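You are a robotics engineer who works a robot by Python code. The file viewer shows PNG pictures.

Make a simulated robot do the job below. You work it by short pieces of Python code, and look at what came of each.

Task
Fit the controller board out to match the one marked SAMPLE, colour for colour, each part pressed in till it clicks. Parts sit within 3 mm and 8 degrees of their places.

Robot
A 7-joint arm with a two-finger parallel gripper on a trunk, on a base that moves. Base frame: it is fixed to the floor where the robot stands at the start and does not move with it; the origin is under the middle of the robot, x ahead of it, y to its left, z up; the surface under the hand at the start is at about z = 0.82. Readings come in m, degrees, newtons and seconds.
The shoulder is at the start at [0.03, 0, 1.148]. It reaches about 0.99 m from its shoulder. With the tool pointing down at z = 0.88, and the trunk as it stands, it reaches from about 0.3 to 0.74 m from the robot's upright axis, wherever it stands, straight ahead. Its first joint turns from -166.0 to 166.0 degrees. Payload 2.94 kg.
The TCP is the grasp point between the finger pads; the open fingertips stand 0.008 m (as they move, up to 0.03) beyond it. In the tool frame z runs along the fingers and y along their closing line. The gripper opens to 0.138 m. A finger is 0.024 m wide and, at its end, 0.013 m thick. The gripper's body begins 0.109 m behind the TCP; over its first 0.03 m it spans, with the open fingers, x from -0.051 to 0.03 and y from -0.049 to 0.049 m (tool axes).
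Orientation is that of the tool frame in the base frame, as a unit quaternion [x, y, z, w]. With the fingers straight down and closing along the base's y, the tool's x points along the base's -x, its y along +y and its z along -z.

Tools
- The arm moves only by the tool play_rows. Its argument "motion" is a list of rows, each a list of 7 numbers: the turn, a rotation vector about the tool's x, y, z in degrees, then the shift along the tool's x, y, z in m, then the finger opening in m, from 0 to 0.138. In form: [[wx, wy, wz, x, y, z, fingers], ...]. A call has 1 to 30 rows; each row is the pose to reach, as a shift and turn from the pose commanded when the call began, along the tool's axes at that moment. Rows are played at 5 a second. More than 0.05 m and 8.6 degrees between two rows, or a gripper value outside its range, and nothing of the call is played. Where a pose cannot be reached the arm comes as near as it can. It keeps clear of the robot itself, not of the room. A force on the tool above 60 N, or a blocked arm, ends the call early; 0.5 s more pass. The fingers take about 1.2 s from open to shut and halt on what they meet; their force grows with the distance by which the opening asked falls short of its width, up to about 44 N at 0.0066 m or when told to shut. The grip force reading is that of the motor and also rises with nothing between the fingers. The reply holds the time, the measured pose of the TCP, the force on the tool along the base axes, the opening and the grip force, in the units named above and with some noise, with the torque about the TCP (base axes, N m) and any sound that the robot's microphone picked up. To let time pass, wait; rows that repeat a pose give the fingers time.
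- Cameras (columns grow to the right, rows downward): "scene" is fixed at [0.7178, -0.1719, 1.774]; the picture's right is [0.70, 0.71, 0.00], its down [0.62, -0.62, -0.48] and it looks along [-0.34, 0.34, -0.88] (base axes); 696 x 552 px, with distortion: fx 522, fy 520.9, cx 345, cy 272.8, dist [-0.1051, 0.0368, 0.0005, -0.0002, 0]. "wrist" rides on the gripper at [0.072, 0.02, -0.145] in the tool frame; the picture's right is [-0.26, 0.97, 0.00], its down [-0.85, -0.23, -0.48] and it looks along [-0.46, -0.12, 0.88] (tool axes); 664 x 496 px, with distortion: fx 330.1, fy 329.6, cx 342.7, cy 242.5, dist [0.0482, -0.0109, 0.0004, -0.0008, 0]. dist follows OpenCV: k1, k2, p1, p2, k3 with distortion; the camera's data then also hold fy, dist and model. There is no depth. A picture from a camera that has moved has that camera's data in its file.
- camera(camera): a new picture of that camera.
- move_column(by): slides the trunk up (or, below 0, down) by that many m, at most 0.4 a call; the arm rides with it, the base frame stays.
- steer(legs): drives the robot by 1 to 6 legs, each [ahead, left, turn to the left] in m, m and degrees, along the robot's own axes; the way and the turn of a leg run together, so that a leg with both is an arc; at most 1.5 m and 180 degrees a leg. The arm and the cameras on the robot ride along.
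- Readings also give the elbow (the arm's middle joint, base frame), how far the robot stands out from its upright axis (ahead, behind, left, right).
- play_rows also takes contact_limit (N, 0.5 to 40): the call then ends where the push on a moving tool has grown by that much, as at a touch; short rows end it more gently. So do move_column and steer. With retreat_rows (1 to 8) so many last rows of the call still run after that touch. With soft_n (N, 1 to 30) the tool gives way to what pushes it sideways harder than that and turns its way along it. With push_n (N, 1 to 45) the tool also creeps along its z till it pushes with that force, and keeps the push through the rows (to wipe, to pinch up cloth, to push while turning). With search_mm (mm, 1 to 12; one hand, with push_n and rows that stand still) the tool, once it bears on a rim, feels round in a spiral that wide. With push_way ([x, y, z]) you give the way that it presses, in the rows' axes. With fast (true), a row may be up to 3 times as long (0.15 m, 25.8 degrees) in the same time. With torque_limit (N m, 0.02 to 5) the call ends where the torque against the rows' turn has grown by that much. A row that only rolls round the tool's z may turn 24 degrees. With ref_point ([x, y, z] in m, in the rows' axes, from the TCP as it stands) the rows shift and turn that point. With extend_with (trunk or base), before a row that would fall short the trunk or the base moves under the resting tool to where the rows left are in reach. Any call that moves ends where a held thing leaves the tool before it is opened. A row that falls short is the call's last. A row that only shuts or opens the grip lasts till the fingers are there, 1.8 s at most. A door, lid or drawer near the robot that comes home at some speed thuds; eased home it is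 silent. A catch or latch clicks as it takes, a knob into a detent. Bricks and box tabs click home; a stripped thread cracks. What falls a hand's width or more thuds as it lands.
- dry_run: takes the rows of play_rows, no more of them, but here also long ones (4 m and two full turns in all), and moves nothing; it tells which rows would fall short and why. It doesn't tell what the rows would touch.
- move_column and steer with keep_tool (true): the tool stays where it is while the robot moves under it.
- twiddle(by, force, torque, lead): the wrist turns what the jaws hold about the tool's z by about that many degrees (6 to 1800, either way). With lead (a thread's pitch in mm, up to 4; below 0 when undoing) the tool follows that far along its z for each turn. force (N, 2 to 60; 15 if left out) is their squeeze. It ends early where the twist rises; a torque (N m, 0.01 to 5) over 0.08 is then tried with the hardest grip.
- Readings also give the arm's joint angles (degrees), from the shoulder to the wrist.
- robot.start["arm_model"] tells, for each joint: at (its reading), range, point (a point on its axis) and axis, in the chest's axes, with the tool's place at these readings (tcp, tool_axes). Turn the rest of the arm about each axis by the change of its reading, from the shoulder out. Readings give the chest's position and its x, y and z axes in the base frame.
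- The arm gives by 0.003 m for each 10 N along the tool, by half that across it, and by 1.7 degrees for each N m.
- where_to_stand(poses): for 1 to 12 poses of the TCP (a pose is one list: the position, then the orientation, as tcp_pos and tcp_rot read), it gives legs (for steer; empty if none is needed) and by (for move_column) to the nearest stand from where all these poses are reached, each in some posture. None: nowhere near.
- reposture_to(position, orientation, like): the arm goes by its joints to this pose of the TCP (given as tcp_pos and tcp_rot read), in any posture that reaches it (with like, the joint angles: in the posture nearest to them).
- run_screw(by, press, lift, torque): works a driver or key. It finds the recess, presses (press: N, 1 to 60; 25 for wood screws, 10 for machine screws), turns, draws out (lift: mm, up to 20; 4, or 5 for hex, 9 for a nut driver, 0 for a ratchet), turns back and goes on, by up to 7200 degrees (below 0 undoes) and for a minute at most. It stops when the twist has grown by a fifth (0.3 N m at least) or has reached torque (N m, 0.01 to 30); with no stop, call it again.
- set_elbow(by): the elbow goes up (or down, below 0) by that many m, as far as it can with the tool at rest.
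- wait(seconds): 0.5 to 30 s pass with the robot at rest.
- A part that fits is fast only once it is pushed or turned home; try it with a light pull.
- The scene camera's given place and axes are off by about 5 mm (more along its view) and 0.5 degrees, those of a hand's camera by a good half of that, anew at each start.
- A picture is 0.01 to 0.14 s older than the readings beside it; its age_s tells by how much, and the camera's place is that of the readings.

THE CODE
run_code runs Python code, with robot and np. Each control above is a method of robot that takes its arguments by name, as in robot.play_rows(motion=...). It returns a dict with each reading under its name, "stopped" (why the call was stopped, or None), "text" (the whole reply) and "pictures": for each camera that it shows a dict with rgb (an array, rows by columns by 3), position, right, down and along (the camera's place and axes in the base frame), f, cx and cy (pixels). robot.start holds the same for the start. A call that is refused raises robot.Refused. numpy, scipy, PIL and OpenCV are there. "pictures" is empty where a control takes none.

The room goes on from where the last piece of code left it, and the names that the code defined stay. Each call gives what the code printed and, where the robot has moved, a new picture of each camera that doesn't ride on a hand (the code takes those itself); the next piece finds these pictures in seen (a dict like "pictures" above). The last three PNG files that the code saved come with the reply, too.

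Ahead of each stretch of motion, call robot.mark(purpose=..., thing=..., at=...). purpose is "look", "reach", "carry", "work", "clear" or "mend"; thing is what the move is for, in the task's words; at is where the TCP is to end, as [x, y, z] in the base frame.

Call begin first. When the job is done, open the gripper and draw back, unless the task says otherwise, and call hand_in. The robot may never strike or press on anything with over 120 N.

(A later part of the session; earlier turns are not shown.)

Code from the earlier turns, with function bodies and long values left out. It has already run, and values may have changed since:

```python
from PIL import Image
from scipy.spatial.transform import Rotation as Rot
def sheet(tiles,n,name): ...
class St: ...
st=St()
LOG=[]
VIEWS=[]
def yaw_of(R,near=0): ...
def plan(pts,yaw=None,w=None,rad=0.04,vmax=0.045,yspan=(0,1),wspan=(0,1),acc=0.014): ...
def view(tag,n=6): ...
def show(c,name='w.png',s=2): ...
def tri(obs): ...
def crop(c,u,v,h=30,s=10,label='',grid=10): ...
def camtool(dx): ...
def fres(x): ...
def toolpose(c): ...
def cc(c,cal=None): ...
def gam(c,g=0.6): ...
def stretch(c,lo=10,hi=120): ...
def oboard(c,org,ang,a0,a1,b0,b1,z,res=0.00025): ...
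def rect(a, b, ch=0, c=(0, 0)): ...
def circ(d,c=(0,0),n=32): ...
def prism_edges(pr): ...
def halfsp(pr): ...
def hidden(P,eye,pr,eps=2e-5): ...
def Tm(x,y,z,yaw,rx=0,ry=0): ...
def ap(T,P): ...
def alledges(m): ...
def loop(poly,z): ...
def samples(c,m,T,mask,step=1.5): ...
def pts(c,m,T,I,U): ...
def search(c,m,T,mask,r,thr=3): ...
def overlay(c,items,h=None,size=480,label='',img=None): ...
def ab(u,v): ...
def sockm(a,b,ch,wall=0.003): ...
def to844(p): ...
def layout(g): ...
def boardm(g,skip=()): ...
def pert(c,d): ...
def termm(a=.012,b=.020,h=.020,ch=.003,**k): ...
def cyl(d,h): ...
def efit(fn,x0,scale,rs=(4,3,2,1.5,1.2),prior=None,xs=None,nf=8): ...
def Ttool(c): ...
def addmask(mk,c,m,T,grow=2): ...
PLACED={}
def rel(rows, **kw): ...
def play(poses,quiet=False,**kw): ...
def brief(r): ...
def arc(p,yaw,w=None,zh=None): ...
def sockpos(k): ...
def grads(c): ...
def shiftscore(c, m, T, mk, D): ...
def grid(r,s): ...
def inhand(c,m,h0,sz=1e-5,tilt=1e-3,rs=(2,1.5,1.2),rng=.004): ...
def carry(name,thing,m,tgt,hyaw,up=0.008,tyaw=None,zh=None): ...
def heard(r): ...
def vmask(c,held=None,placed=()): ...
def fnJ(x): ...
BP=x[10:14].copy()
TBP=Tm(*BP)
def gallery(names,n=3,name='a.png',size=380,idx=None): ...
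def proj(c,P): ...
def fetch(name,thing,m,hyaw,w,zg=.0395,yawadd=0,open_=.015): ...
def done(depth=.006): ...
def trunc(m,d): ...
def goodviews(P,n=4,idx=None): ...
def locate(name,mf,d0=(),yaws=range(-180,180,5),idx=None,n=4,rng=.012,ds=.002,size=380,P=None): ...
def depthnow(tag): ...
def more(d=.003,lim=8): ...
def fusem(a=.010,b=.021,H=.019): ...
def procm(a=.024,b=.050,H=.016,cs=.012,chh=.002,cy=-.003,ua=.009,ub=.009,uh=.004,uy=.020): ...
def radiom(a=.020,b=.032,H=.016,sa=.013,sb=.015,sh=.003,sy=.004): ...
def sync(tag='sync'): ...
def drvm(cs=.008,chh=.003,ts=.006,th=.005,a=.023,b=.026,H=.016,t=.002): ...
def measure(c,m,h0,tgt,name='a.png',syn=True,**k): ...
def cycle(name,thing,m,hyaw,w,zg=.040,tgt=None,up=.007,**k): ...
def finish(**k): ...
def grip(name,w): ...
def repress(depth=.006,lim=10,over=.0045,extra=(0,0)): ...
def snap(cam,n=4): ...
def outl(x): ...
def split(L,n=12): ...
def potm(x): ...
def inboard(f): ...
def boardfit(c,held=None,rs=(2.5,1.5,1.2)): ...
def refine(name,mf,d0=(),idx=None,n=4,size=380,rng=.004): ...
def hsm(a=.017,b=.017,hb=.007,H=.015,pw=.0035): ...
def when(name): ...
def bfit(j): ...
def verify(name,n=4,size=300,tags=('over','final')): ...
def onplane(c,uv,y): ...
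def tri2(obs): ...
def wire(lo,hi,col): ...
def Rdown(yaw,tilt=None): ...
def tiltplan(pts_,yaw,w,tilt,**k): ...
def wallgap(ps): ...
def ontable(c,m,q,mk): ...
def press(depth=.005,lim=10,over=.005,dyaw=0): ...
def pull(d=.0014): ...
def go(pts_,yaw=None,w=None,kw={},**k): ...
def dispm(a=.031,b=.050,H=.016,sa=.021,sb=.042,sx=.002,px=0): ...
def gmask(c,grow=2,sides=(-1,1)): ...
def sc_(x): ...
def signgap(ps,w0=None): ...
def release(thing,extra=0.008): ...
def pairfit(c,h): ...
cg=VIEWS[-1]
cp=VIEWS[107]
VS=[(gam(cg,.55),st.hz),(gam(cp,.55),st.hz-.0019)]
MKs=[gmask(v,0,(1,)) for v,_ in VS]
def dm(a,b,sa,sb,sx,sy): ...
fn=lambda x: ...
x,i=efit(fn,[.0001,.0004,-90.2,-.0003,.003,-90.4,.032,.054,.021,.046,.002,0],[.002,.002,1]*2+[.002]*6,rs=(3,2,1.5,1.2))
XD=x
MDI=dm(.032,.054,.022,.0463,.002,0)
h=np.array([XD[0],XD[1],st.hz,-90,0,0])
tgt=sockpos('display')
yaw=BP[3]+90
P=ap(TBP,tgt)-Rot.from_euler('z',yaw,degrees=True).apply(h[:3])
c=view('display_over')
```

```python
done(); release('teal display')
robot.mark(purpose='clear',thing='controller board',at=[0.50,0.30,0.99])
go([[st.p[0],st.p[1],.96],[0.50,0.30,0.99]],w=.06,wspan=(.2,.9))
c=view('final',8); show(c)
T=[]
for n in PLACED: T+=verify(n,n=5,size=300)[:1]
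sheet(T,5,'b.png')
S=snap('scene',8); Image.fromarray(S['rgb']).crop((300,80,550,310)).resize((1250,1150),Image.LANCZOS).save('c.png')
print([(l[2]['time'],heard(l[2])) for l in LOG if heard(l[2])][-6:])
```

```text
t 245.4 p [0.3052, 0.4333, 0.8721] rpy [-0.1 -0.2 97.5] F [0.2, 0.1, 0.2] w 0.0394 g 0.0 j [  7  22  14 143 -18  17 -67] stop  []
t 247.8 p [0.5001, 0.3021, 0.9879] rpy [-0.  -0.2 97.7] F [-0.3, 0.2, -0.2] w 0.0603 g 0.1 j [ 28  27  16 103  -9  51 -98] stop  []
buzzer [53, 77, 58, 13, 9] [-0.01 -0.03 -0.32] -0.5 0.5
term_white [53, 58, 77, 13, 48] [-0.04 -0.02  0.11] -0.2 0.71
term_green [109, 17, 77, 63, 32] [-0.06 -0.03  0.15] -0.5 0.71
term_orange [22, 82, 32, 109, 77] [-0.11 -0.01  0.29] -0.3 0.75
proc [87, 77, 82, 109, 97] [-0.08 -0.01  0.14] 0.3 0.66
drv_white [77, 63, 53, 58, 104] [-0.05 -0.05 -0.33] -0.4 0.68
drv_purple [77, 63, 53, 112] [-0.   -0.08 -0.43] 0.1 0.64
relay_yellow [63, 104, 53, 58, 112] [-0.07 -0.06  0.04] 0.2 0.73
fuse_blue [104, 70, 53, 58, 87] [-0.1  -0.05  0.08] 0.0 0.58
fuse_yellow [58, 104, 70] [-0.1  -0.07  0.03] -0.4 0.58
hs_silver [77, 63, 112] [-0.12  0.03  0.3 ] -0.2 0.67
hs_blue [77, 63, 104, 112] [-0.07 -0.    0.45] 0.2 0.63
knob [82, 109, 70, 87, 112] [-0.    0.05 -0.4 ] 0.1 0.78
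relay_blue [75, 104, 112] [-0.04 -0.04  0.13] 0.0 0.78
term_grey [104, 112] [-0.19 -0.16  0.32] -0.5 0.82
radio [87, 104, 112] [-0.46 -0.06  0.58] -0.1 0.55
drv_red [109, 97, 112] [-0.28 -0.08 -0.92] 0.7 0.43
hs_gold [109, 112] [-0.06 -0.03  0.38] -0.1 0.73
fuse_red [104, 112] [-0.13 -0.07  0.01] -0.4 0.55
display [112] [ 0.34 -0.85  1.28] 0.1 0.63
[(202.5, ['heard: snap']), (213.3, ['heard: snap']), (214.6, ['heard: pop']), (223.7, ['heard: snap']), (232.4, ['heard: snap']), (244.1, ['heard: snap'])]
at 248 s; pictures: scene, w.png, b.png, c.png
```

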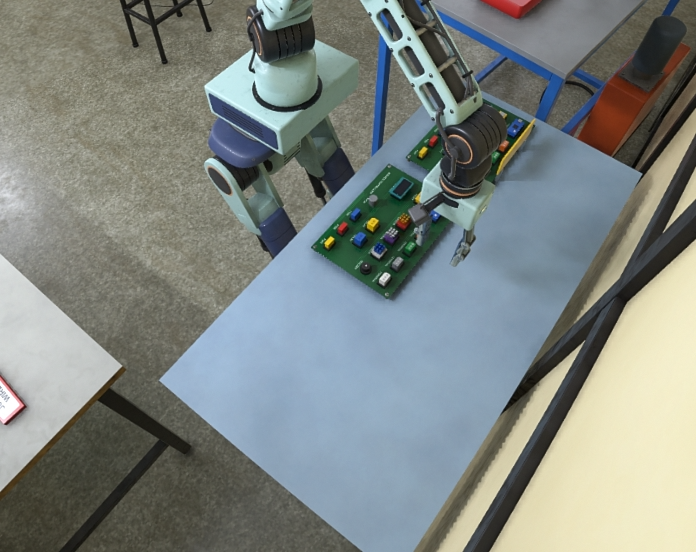

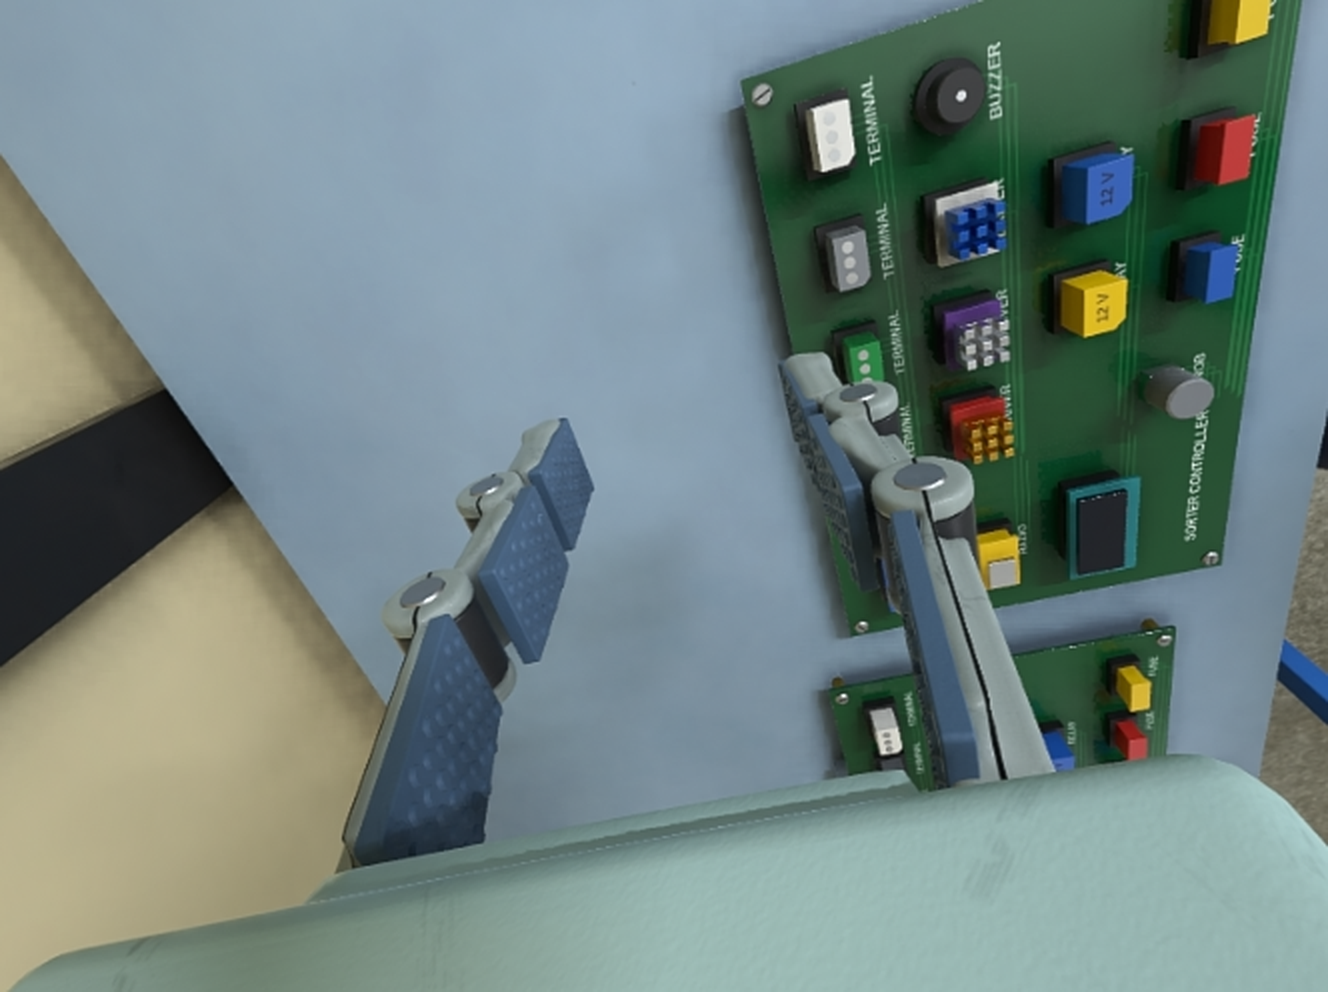

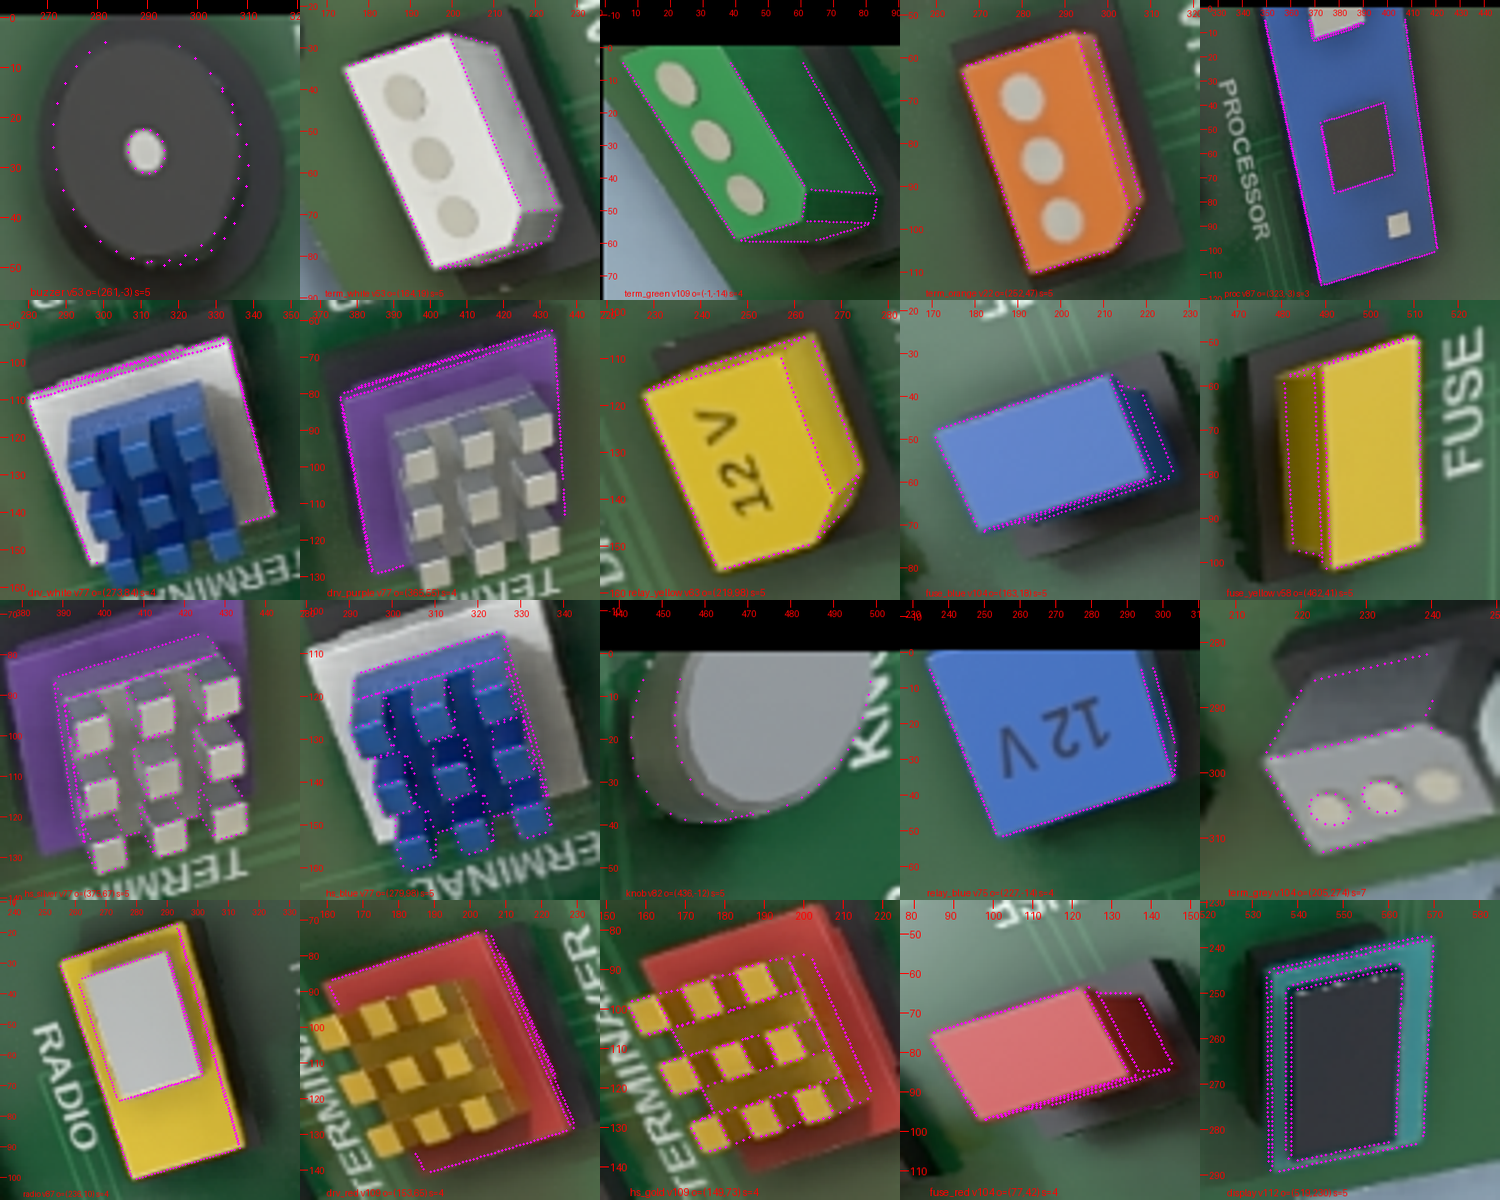

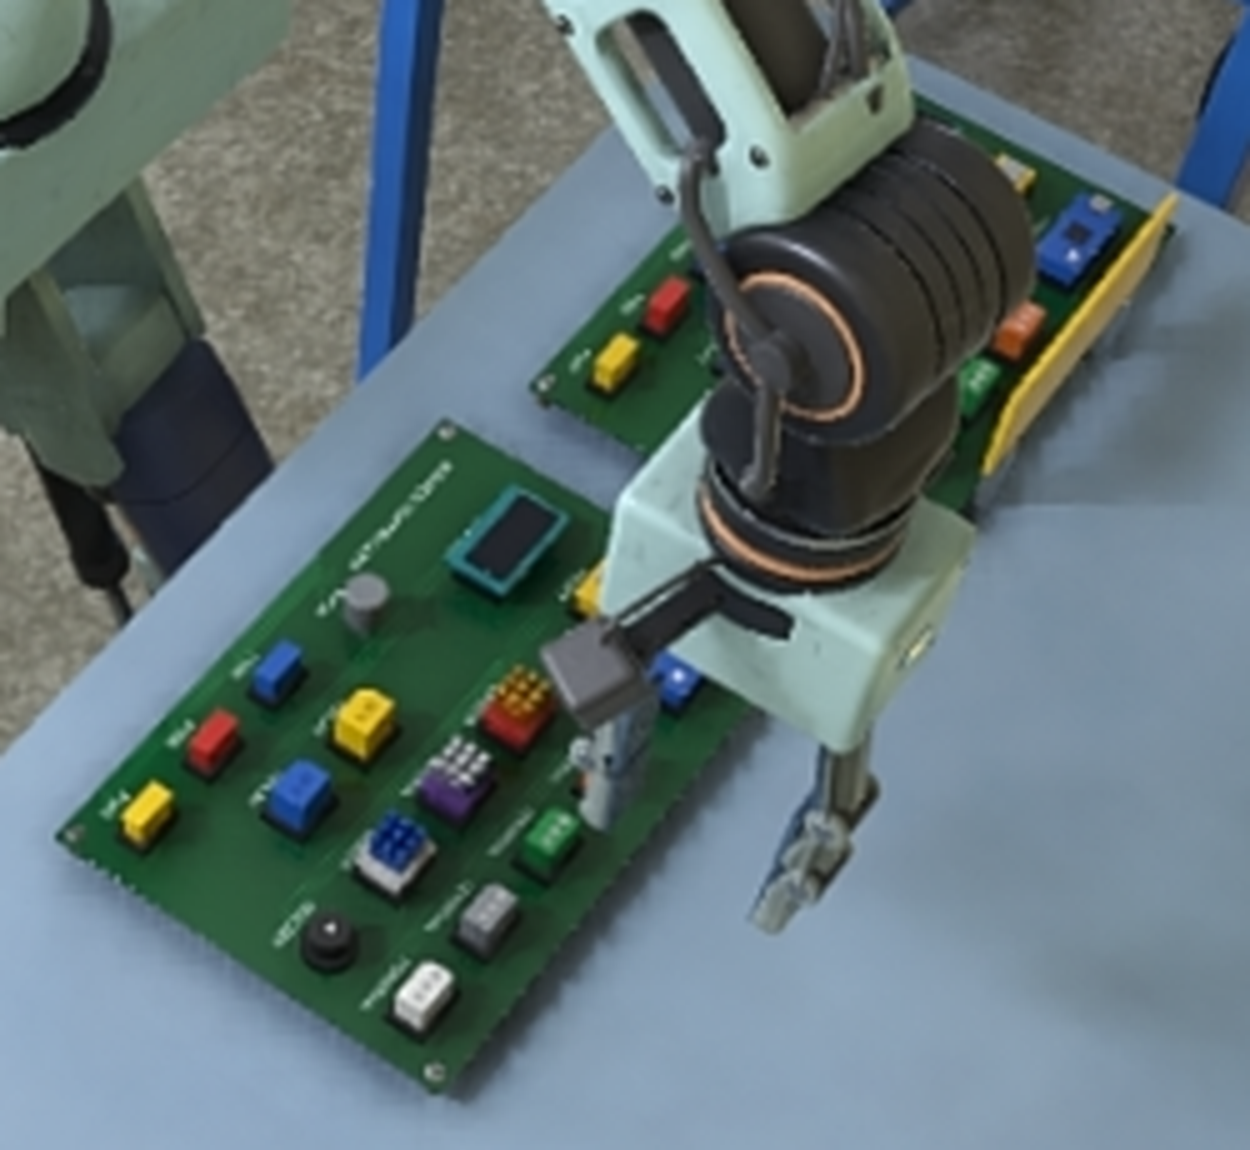

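Request:
hand_in()

```text
Handed in.
```

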